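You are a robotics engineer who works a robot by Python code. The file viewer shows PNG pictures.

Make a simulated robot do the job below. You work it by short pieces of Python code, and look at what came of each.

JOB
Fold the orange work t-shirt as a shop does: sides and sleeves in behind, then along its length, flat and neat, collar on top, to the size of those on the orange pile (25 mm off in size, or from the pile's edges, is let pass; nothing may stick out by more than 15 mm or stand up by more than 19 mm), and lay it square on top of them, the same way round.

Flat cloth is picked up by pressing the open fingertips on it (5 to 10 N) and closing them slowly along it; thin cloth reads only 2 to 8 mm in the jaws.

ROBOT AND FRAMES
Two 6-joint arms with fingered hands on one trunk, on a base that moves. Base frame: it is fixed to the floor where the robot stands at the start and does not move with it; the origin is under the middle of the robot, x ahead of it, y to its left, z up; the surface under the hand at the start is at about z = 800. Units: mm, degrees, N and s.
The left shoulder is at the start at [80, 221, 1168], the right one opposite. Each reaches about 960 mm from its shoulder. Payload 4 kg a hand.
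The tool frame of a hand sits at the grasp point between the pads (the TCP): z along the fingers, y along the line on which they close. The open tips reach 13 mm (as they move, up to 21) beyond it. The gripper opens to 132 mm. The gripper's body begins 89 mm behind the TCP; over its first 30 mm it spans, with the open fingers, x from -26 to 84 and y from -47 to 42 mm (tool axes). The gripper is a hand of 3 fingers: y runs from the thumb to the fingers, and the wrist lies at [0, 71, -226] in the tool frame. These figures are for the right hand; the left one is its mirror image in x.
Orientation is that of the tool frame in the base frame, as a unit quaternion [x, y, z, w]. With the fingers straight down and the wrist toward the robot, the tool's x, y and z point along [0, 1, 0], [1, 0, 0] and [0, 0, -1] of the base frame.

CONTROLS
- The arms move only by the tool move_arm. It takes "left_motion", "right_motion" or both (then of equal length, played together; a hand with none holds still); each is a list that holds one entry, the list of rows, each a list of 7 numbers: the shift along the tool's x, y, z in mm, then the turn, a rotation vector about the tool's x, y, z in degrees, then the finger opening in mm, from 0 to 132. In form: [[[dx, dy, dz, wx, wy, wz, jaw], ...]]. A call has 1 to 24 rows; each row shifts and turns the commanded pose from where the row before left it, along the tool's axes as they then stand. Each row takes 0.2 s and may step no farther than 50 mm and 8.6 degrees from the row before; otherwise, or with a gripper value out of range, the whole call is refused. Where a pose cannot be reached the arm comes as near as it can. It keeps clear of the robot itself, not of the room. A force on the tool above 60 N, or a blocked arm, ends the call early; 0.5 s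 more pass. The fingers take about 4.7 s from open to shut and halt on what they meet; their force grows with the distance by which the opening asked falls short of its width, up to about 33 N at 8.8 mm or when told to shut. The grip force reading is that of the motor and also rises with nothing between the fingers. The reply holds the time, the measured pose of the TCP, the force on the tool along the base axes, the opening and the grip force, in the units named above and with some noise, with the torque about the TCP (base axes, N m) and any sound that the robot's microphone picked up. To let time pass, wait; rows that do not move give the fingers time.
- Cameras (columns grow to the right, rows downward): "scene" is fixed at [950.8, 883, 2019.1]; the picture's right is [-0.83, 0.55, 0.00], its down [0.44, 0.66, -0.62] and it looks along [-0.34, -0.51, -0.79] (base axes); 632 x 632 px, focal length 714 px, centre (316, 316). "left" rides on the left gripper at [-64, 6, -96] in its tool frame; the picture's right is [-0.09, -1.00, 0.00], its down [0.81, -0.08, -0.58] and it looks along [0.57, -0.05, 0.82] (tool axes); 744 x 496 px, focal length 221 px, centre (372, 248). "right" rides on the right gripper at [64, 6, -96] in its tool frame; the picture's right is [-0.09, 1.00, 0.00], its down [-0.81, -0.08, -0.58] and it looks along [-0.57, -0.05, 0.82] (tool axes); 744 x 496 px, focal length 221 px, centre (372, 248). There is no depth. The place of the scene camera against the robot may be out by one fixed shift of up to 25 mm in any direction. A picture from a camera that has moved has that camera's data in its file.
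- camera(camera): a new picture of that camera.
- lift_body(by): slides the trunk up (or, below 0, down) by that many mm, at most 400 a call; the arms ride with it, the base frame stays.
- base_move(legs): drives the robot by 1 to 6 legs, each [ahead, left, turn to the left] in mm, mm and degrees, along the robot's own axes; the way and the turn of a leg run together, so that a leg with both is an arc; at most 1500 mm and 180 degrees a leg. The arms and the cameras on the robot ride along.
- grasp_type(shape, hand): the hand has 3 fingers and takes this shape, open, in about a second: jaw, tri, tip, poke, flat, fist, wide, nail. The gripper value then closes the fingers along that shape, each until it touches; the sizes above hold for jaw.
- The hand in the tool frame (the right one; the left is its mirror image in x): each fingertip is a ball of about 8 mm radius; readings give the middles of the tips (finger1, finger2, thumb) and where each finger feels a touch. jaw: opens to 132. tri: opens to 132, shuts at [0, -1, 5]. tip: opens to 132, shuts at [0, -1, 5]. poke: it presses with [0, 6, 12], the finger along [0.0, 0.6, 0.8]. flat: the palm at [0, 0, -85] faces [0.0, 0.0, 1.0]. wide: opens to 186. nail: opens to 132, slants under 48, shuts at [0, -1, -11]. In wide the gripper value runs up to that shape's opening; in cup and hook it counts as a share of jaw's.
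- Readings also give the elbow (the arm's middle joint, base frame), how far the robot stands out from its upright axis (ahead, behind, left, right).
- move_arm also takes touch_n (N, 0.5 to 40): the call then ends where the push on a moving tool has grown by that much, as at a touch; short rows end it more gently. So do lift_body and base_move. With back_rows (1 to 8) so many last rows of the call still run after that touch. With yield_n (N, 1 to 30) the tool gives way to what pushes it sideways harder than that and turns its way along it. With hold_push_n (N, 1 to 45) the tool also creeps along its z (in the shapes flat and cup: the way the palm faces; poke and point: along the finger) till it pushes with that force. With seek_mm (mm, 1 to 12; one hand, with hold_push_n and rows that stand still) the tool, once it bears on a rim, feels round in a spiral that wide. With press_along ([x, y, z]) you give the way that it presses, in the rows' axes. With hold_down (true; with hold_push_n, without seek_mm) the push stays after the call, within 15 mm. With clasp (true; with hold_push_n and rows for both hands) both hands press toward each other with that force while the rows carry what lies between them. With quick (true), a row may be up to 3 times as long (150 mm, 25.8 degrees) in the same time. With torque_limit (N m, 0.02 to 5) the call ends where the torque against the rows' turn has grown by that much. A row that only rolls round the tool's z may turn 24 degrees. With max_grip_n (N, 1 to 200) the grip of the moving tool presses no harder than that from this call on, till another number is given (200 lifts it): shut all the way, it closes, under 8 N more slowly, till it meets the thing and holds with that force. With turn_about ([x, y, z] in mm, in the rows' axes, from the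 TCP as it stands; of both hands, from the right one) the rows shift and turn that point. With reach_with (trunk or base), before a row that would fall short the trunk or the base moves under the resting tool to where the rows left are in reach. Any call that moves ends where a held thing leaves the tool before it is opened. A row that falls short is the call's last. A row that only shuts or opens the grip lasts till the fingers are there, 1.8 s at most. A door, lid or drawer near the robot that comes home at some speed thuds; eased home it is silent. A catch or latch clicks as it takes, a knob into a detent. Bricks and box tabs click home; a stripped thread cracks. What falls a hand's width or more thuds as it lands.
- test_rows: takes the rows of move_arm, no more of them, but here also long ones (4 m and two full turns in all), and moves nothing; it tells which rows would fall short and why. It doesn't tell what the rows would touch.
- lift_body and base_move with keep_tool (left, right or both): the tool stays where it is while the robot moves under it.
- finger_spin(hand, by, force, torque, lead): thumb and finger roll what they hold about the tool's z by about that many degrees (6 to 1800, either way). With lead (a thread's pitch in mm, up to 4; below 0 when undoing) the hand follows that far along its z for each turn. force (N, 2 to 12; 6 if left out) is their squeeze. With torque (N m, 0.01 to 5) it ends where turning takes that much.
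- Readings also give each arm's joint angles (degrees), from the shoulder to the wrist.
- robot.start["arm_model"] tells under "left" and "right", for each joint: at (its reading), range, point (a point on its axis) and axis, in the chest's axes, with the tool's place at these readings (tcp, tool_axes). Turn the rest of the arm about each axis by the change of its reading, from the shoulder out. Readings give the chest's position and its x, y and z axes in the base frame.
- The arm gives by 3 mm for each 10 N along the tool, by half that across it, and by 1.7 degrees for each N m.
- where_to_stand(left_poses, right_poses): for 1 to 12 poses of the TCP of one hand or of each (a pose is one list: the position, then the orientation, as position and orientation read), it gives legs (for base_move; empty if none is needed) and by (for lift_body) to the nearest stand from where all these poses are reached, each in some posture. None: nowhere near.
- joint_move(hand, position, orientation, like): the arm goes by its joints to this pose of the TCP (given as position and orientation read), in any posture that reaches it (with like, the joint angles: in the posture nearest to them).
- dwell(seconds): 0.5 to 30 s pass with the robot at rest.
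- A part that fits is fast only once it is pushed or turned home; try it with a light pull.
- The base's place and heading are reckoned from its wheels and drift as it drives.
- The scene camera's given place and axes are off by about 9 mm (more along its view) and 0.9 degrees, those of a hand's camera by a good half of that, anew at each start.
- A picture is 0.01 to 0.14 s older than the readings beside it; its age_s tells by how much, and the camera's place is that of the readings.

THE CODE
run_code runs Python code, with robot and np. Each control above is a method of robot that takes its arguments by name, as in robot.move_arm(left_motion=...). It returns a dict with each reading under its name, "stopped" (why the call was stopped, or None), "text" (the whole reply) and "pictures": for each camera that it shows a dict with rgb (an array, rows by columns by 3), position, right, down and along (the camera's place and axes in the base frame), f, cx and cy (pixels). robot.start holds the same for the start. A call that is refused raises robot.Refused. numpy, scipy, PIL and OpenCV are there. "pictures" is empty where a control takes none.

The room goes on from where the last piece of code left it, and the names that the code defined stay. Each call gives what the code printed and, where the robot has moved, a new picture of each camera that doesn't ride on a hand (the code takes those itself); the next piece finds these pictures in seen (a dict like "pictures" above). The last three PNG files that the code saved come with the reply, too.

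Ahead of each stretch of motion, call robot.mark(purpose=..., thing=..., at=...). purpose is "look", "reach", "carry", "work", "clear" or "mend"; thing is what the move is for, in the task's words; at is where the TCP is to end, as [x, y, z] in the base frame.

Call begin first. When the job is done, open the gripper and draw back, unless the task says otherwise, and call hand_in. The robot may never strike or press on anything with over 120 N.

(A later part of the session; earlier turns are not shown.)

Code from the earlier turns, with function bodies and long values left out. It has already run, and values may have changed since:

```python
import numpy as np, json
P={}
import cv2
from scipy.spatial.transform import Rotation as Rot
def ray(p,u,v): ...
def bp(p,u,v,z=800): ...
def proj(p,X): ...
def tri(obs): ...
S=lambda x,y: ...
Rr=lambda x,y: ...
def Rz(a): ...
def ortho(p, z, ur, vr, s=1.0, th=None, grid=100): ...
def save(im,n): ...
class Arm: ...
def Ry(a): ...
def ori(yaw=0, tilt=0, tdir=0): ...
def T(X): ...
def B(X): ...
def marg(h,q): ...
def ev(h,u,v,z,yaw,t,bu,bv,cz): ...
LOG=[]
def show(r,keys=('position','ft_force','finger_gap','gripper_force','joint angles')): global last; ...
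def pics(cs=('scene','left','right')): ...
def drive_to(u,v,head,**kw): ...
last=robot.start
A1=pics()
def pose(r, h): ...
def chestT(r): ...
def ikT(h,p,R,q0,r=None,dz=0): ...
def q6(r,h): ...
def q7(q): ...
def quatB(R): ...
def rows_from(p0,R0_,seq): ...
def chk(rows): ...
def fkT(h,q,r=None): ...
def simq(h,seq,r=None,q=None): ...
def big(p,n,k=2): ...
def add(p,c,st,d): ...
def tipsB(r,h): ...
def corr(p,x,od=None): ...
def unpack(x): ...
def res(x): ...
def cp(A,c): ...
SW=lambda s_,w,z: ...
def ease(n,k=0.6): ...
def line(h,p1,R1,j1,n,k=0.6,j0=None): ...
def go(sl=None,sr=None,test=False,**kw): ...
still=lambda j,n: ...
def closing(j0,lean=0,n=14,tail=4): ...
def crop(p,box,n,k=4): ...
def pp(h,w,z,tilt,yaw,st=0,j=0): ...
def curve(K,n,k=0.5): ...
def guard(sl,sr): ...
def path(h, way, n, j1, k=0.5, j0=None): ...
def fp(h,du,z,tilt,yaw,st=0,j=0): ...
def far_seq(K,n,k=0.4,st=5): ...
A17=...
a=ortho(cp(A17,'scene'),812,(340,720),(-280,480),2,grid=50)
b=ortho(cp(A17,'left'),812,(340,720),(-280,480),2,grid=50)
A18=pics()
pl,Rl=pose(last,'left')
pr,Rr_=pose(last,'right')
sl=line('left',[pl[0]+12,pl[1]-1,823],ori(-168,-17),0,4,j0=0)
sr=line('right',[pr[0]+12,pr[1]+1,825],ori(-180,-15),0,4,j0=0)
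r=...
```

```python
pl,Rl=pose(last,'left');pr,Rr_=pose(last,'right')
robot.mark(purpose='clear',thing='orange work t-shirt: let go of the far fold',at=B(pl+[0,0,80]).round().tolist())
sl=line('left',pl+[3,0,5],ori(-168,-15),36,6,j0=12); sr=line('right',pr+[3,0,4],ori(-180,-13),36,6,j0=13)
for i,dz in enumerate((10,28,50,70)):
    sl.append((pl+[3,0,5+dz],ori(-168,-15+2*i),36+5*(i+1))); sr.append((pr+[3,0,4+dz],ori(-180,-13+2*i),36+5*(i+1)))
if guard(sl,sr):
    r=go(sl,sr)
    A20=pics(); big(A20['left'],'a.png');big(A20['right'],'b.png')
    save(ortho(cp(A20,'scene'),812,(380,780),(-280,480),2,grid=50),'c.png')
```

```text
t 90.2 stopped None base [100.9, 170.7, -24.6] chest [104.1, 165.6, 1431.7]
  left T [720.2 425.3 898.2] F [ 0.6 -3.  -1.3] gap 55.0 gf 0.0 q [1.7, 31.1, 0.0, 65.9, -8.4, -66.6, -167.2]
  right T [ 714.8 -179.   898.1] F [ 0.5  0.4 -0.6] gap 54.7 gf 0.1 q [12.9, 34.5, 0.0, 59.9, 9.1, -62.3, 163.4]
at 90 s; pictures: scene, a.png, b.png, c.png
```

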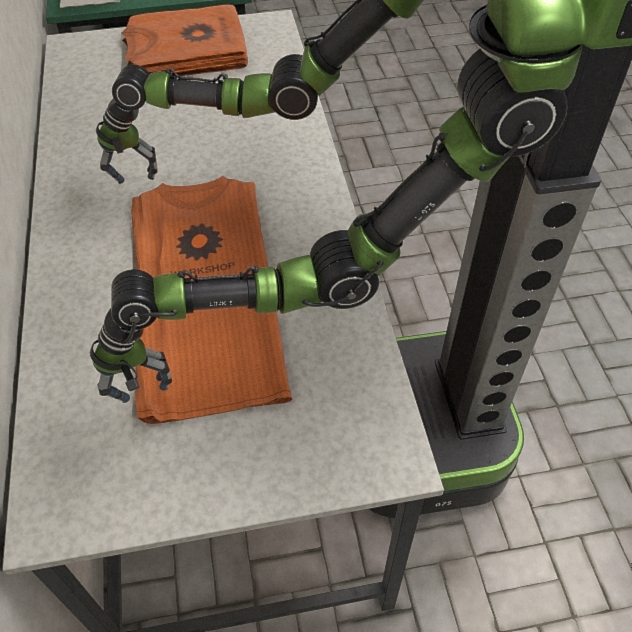

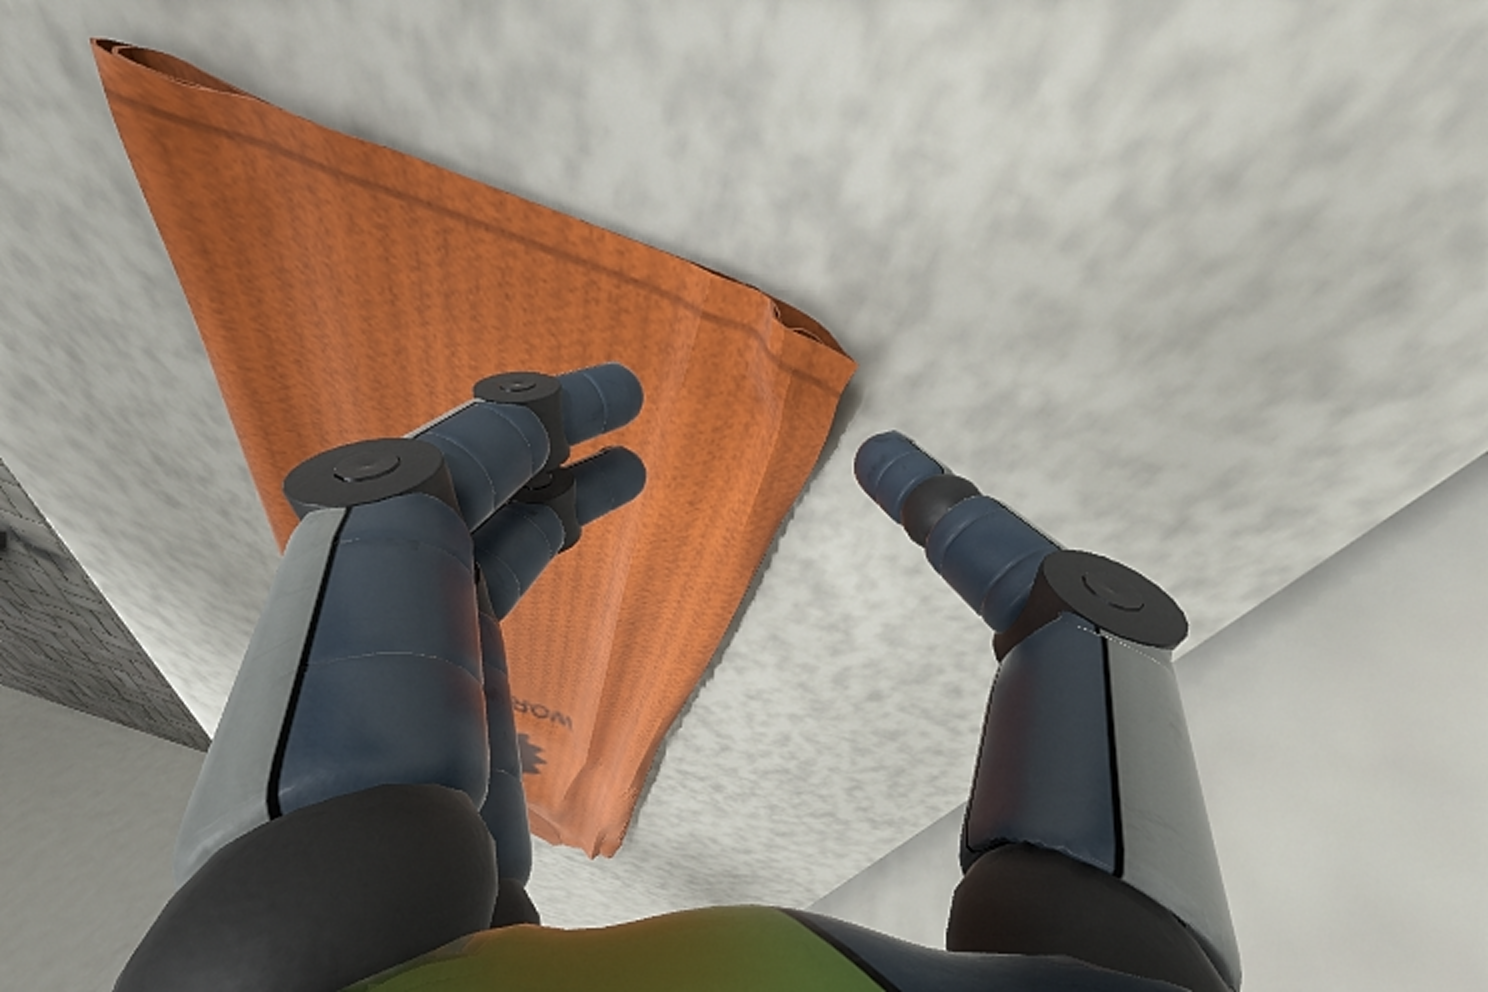

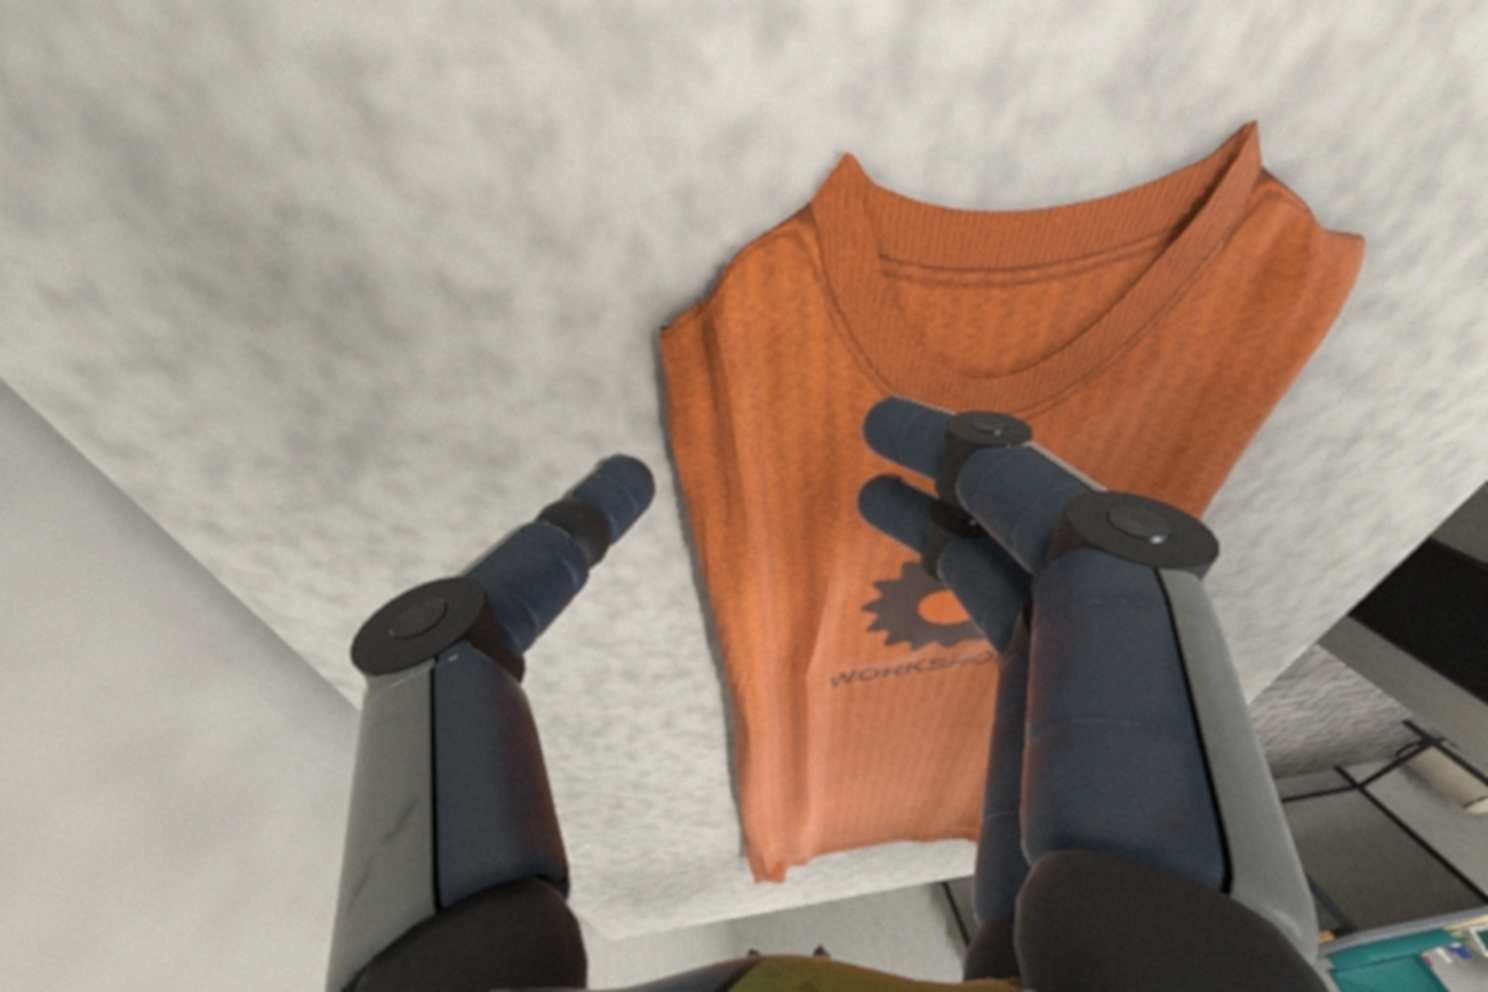

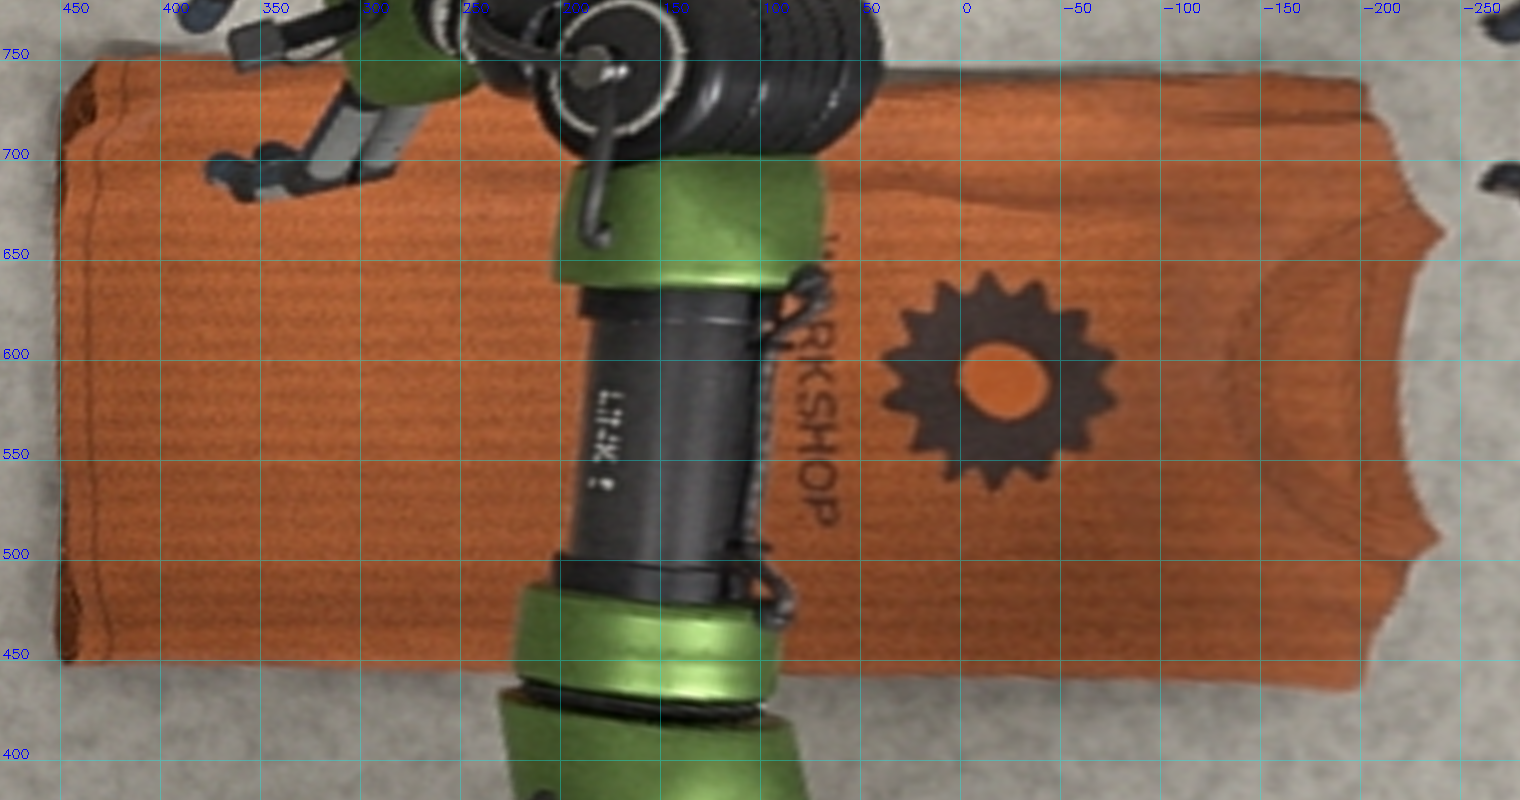

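```python
a=ortho(cp(A20,'left'),812,(400,790),(150,490),2.2,grid=50)
b=ortho(cp(A20,'right'),812,(400,790),(-280,130),2.2,grid=50)
save(np.hstack([a,b]),'a.png')
fr=[L[0]['scene']['rgb'].astype(float) for L in LOG[3:8]]
av=np.mean(fr,0).astype(np.uint8)
save(cv2.resize(av[0:90,110:260],None,fx=10,fy=10,interpolation=cv2.INTER_CUBIC),'b.png')
a=cv2.resize(P['right']['rgb'][310:395,305:430],None,fx=7,fy=7,interpolation=cv2.INTER_CUBIC)
b=cv2.resize(A1['right']['rgb'][265:350,310:435],None,fx=7,fy=7,interpolation=cv2.INTER_CUBIC)
save(np.hstack([a,b]),'c.png')
```

```text
at 90 s; pictures: a.png, b.png, c.png
```

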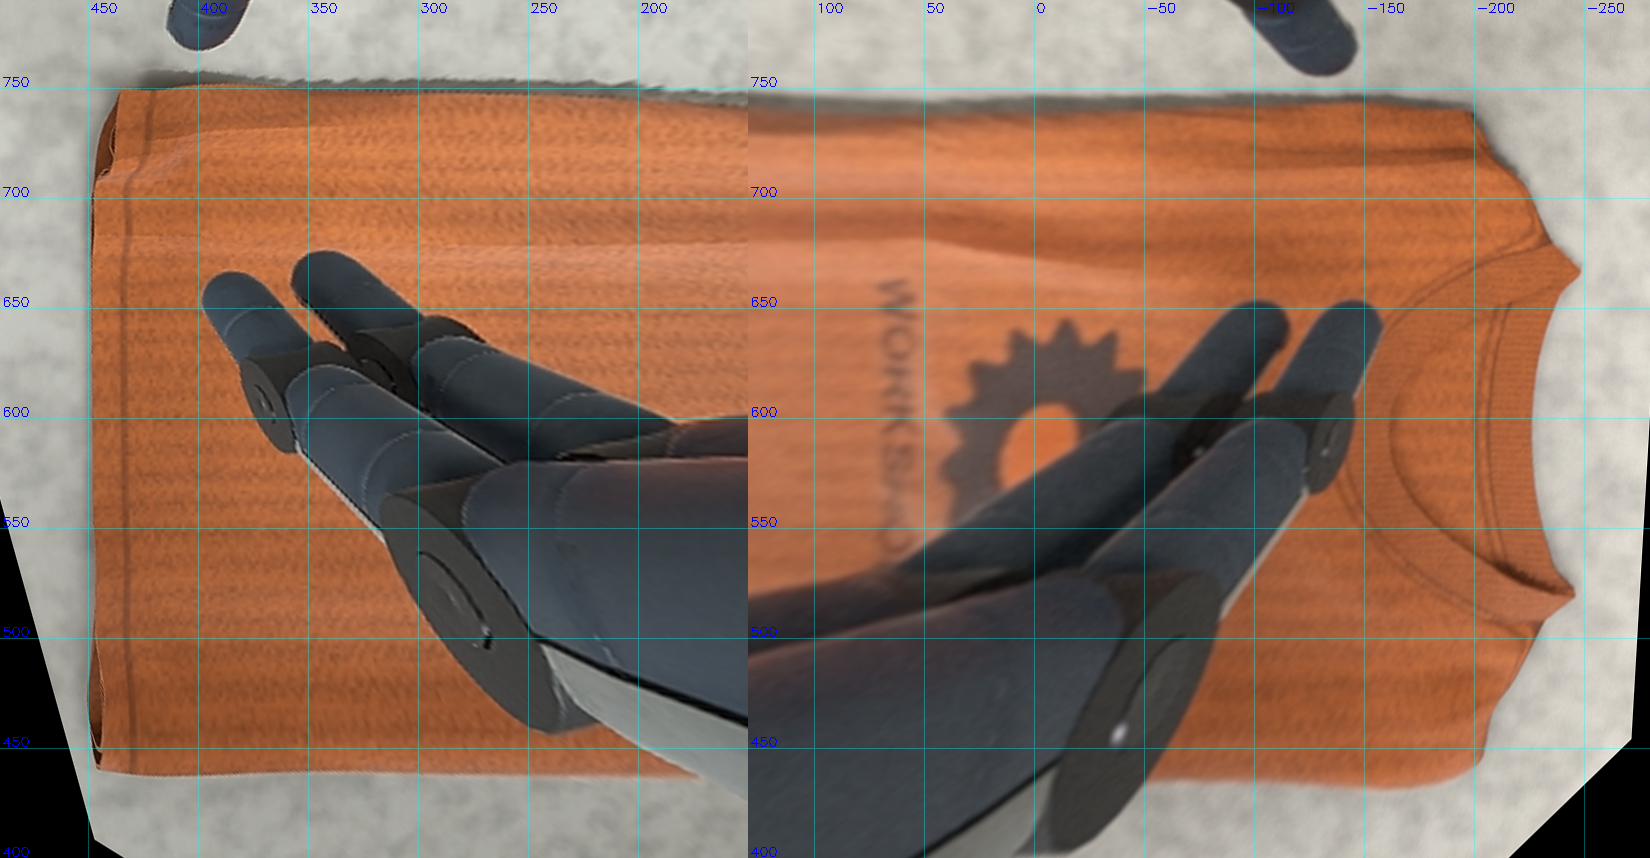

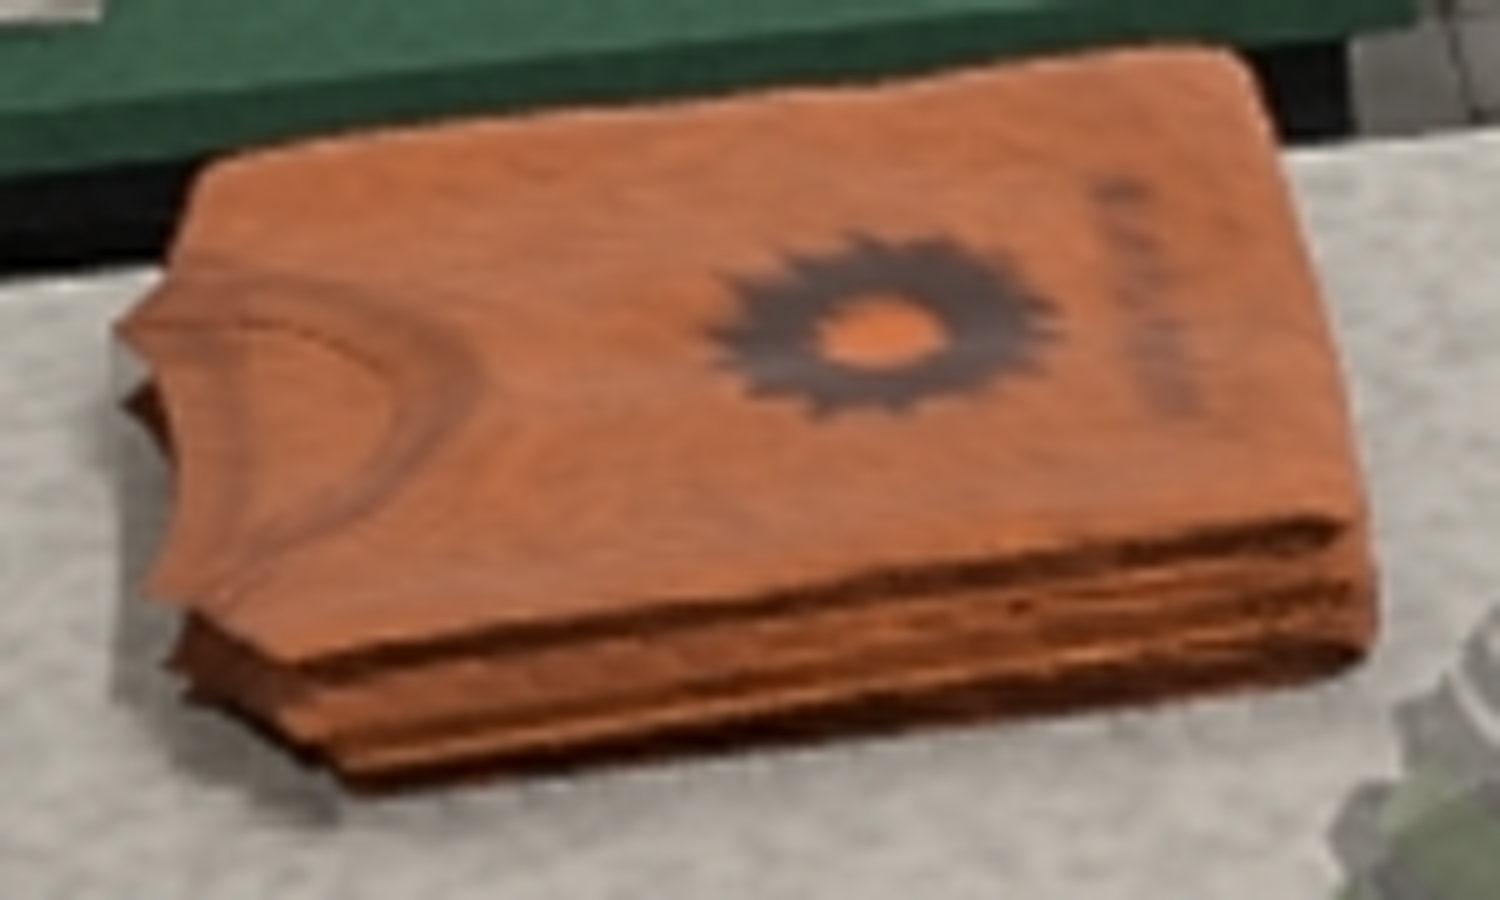

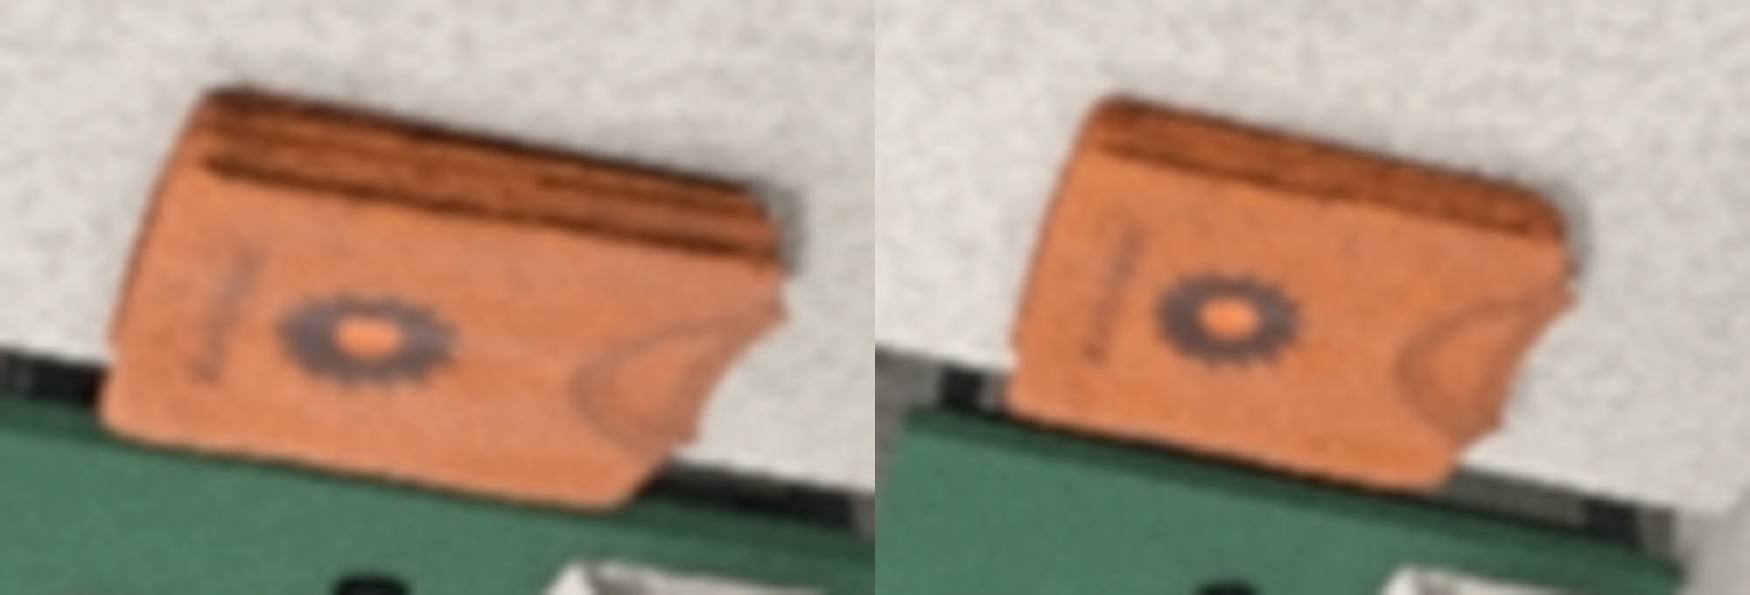

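```python
LEAN2=Rot.from_euler('x',-3.5,degrees=True).as_matrix()
gl=np.array([746,424,828.]);gr=np.array([738.5,-174,828.])
sl=line('left',gl,ori(-167)@LEAN2,44,6); sr=line('right',gr,ori(-179)@LEAN2,44,6)
robot.mark(purpose='mend',thing='orange work t-shirt: take the far fold again to narrow the strip',at=B(gl).round().tolist())
if guard(sl,sr):
    r=go(sl,sr)
    r=robot.move_arm(left_motion=still(44,7),right_motion=still(44,7),hold_push_n=6); show(r)
    A21=pics(); big(A21['left'],'a.png');big(A21['right'],'b.png')
```

```text
t 92.0 stopped None base [100.9, 170.7, -24.6] chest [104.1, 165.5, 1431.7]
  left T [746.2 424.1 827.7] F [ 1.5 -3.2 -0.9] gap 43.8 gf 0.0 q [1.7, 33.8, 0.0, 48.8, -10.4, -47.1, -162.5]
  right T [ 739.1 -174.2  827.5] F [-0.2  0.   0.4] gap 45.0 gf 0.0 q [12.2, 40.6, 0.0, 36.7, 13.0, -42.6, 158.2]
t 93.9 stopped None base [100.9, 170.8, -24.6] chest [102.1, 166.8, 1431.8]
  left T [746.2 423.5 816.1] F [ 0.1 -3.2  6.5] gap 44.3 gf 0.0 q [1.7, 34.9, 0.0, 44.6, -10.9, -43.9, -161.8]
  right T [ 739.1 -174.5  817.6] F [-0.5  1.6  6. ] gap 43.4 gf 0.1 q [12.3, 42.6, 0.0, 31.0, 14.2, -38.8, 156.7]
at 94 s; pictures: scene, a.png, b.png
```

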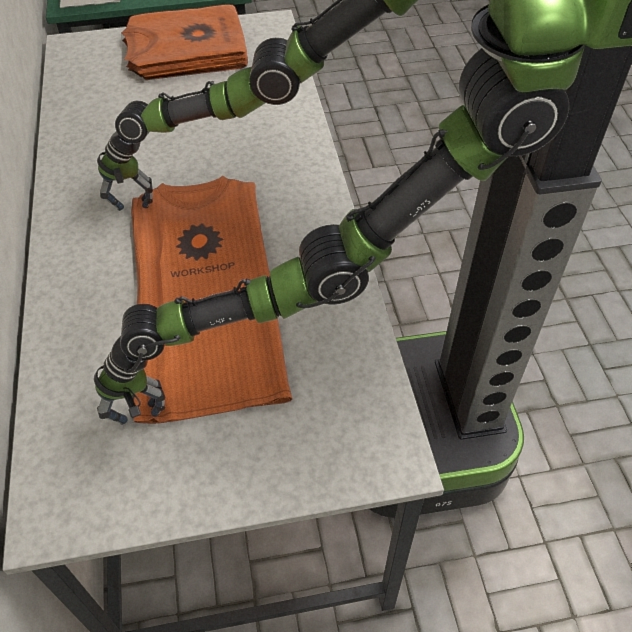

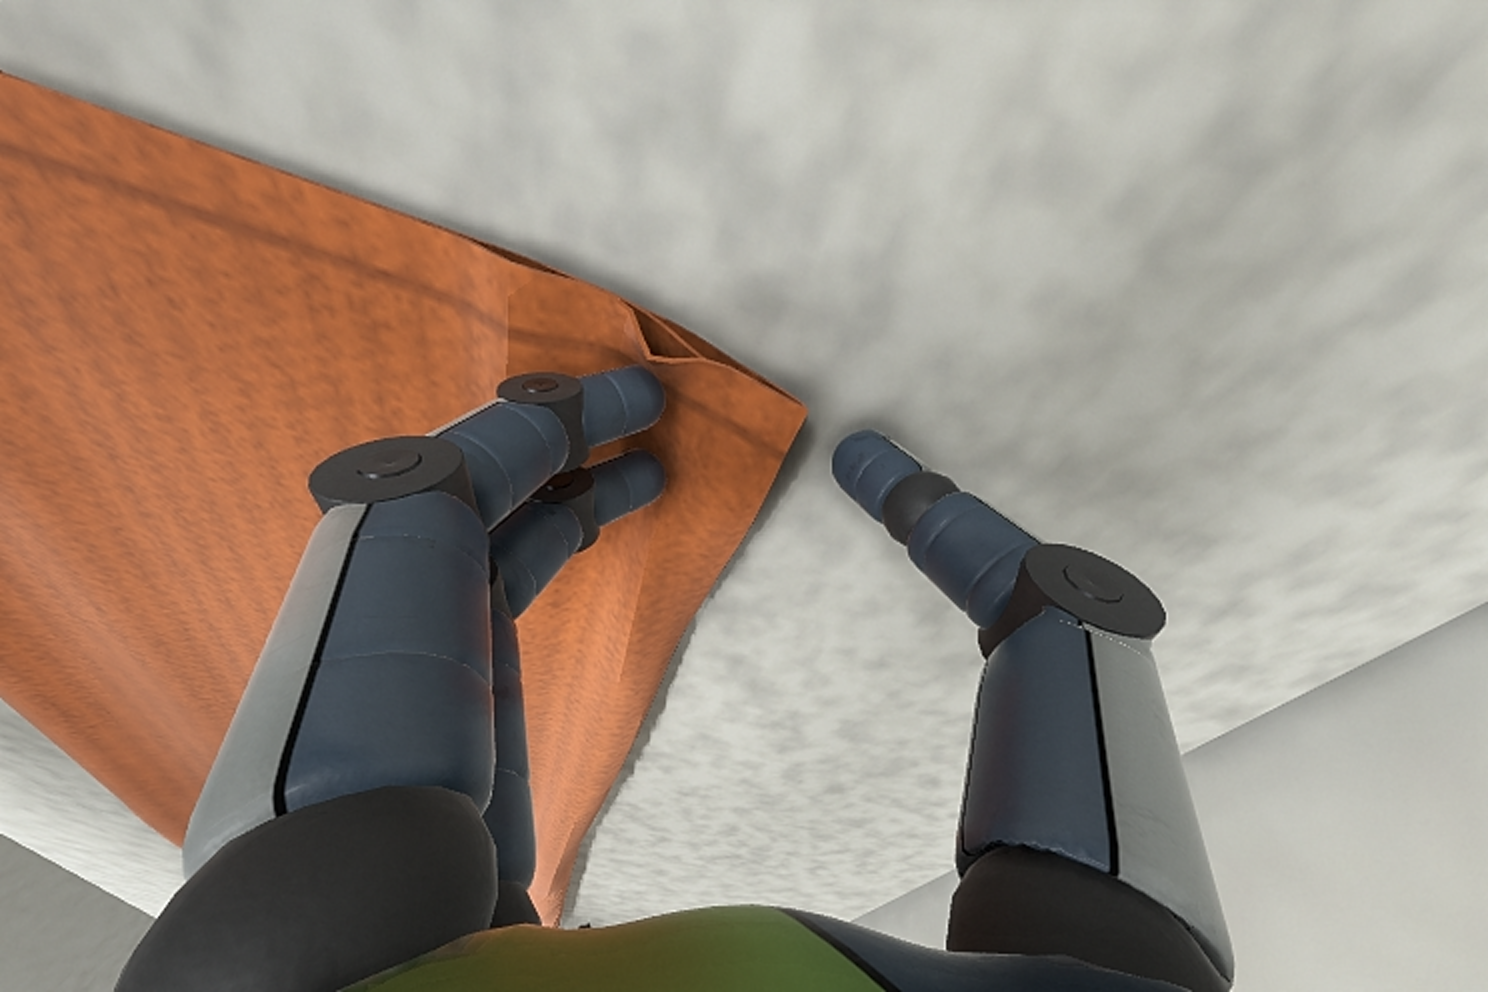

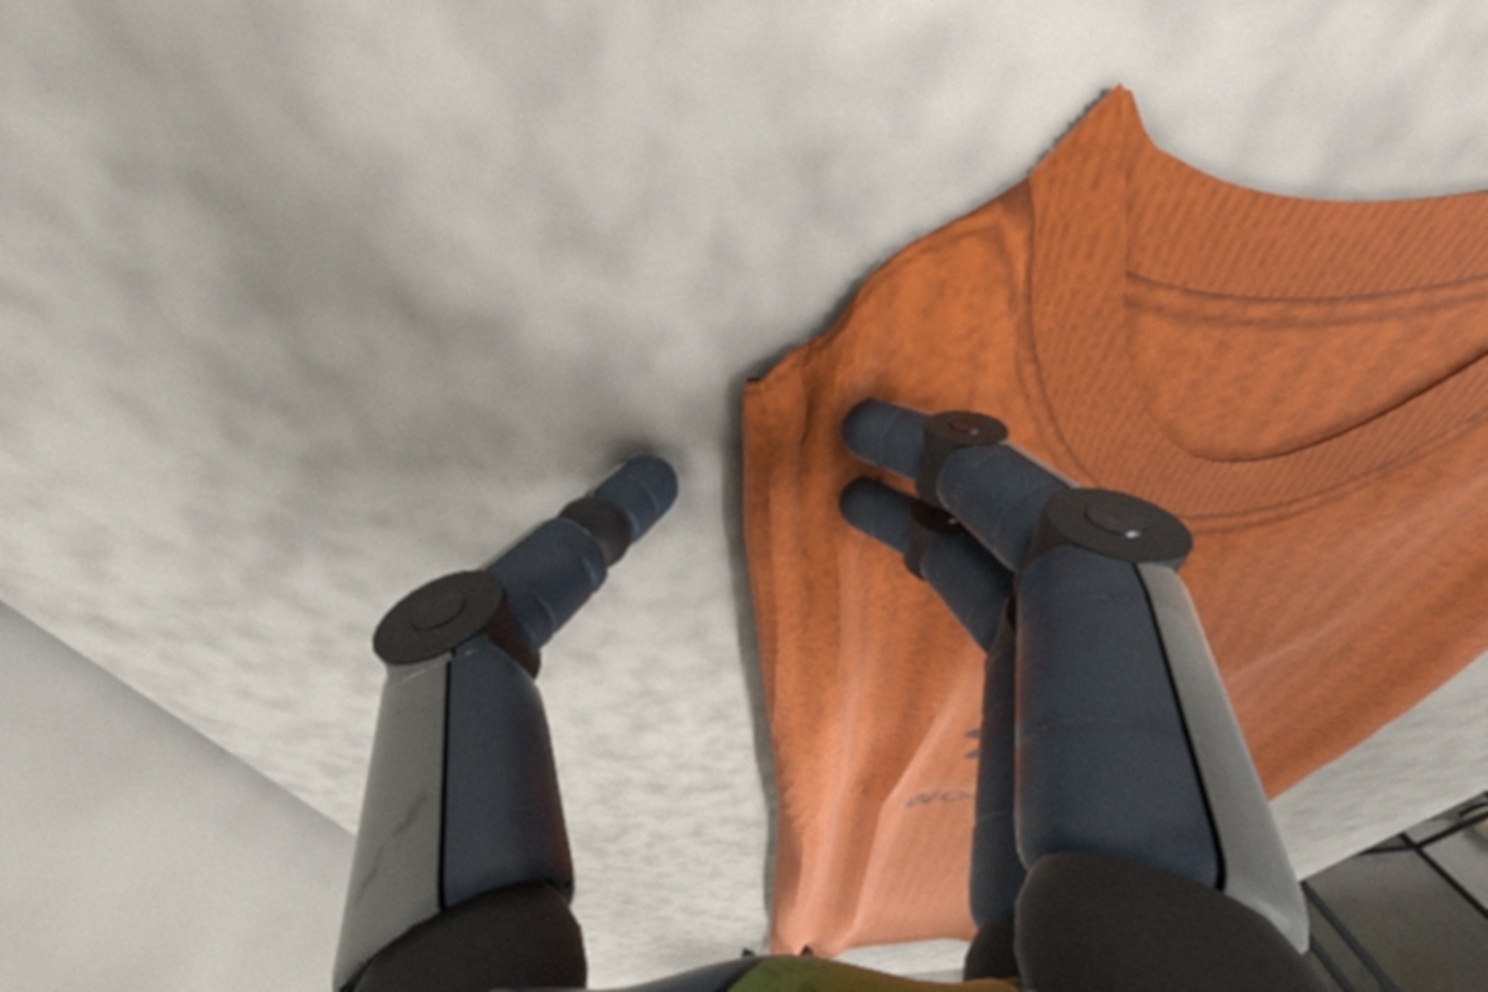

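```python
n=11
rows=[[0,20/n,0,0,0,0,float(j)] for j in np.linspace(44,0,n+1)[1:]]+[[0,0,0,0,0,0,0]]*2
r=robot.move_arm(left_motion=[rows],right_motion=[rows],hold_push_n=6); show(r); print(r['left_fingertips'],r['right_fingertips'])
A22=pics(); crop(A22['left'],(250,100,500,350),'a.png',4);crop(A22['right'],(250,100,500,350),'b.png',4)
```

```text
t 96.7 stopped None base [101.0, 170.7, -24.6] chest [102.8, 166.4, 1431.8]
  left T [727.4 419.5 813.7] F [ 3.6 -2.5  5.5] gap 11.7 gf 32.9 q [1.3, 30.2, 0.0, 52.3, -10.7, -46.9, -161.9]
  right T [ 719.3 -174.8  815.1] F [1.8 1.  5.2] gap 15.0 gf 32.9 q [12.8, 36.2, 0.0, 42.4, 13.1, -43.8, 157.9]
[[-11.6, 7.0, 2.0], [11.3, 6.0, 2.8], [0.4, -8.1, 0.3]] [[12.1, 8.9, 3.6], [-11.6, 9.0, 1.9], [0.1, -7.6, -0.2]]
at 98 s; pictures: scene, a.png, b.png
```

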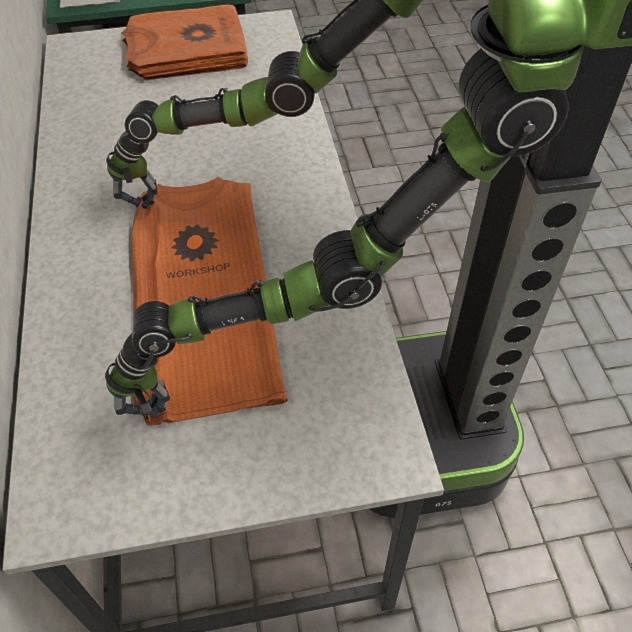

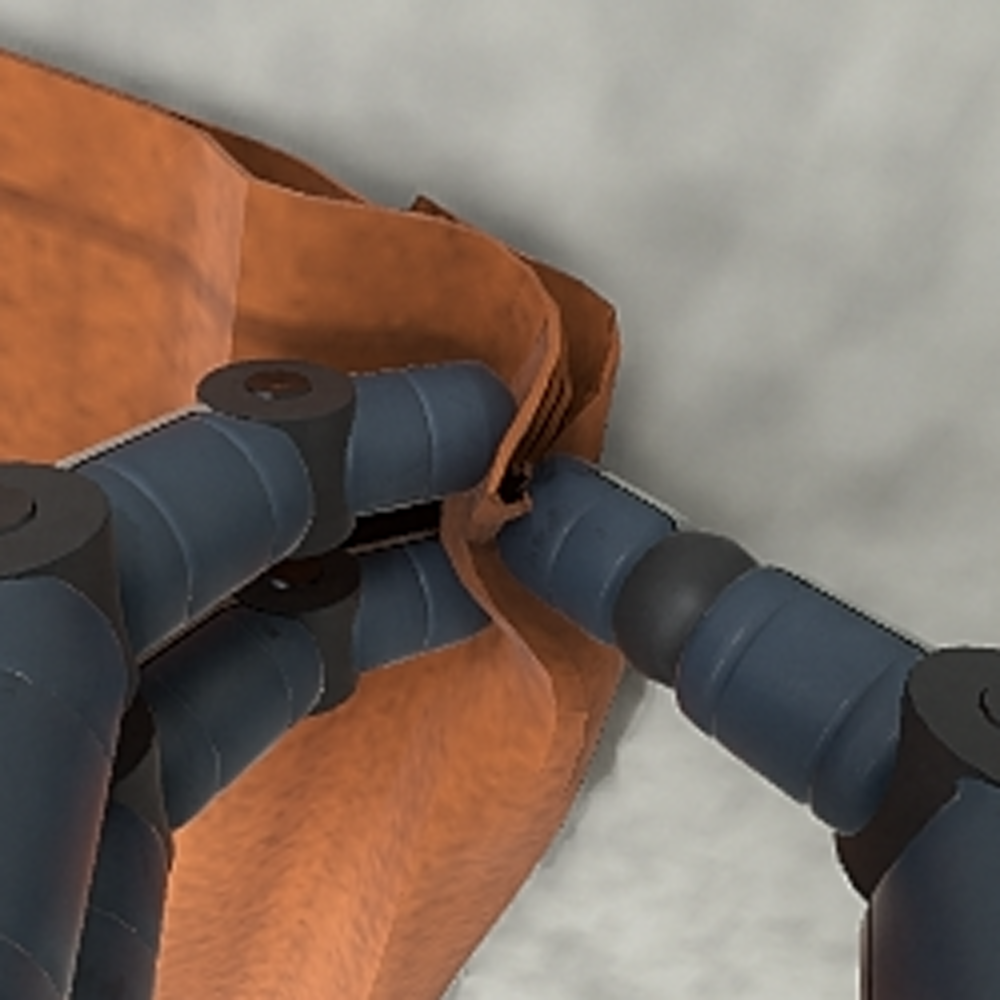

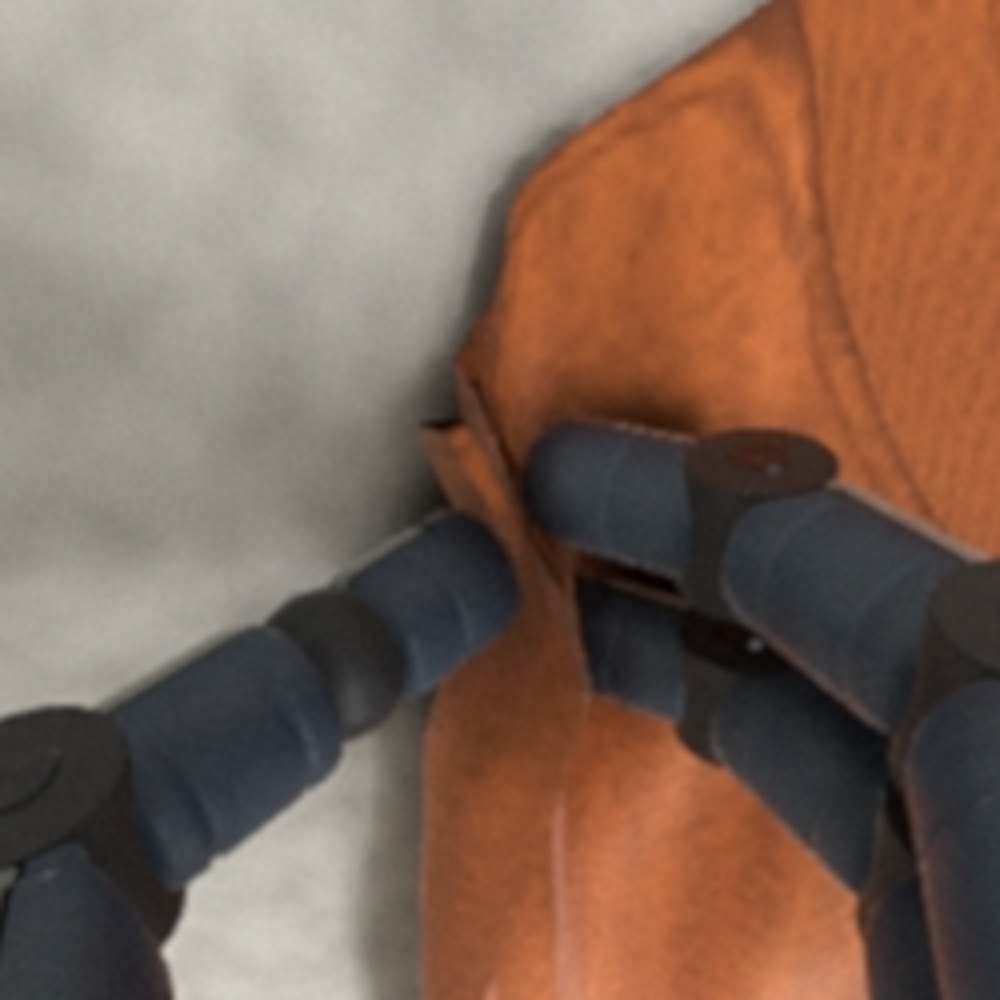

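```python
def seq2(K,n,k=0.4,vl=426,vr=-177,du=4):
    C=curve(K,n,k)
    return [(np.array([c[0]+du,vl,c[1]]),ori(c[3],c[2]),0) for c in C],[(np.array([c[0]-du,vr,c[1]]),ori(c[4],c[2]),0) for c in C]
K=[(723,815,2,-167,-179),(718,850,1,-167,-179),(703,900,0,-166,-178),(663,970,0,-164,-176),(603,1025,0,-162,-174),(540,1062,-1,-160,-172),(492,1084,-2,-159,-171)]
sl,sr=seq2(K,17)
for i in range(4):
    f=(i+1)/4; sl[i][0][1]=419.5+6.5*f; sr[i][0][1]=-175-2*f
if guard(sl,sr):
    r=go(sl,sr)
    r=robot.base_move(legs=[[-48,0,0]]); show(r)
    A23=pics(); big(A23['left'],'a.png');big(A23['right'],'b.png');crop(A23['scene'],(130,60,400,430),'c.png',4)
```

```text
t 103.8 stopped None base [100.9, 170.7, -24.6] chest [102.1, 166.5, 1431.7]
  left T [ 495.1  425.2 1080.9] F [ 1.5 -3.9 -2.1] gap 11.2 gf 32.9 q [-0.2, 6.7, 0.0, 135.2, -14.9, -105.8, -166.0]
  right T [ 486.  -177.3 1081. ] F [ 0.2  0.8 -1.5] gap 13.3 gf 33.1 q [24.4, 11.3, 0.0, 128.9, 22.1, -106.3, 157.5]
t 105.8 stopped None base [51.0, 190.6, -24.9] chest [59.7, 185.8, 1431.7]
  left T [ 448.7  426.2 1080.2] F [ 1.5 -4.4 -1.9] gap 11.2 gf 32.6 q [-0.2, 6.8, 0.0, 135.1, -14.9, -105.8, -166.0]
  right T [ 439.3 -176.4 1080. ] F [-0.5  0.6 -1.2] gap 13.3 gf 33.3 q [24.4, 11.4, 0.0, 128.7, 22.0, -106.3, 157.5]
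at 107 s; pictures: scene, a.png, b.png, c.png
```

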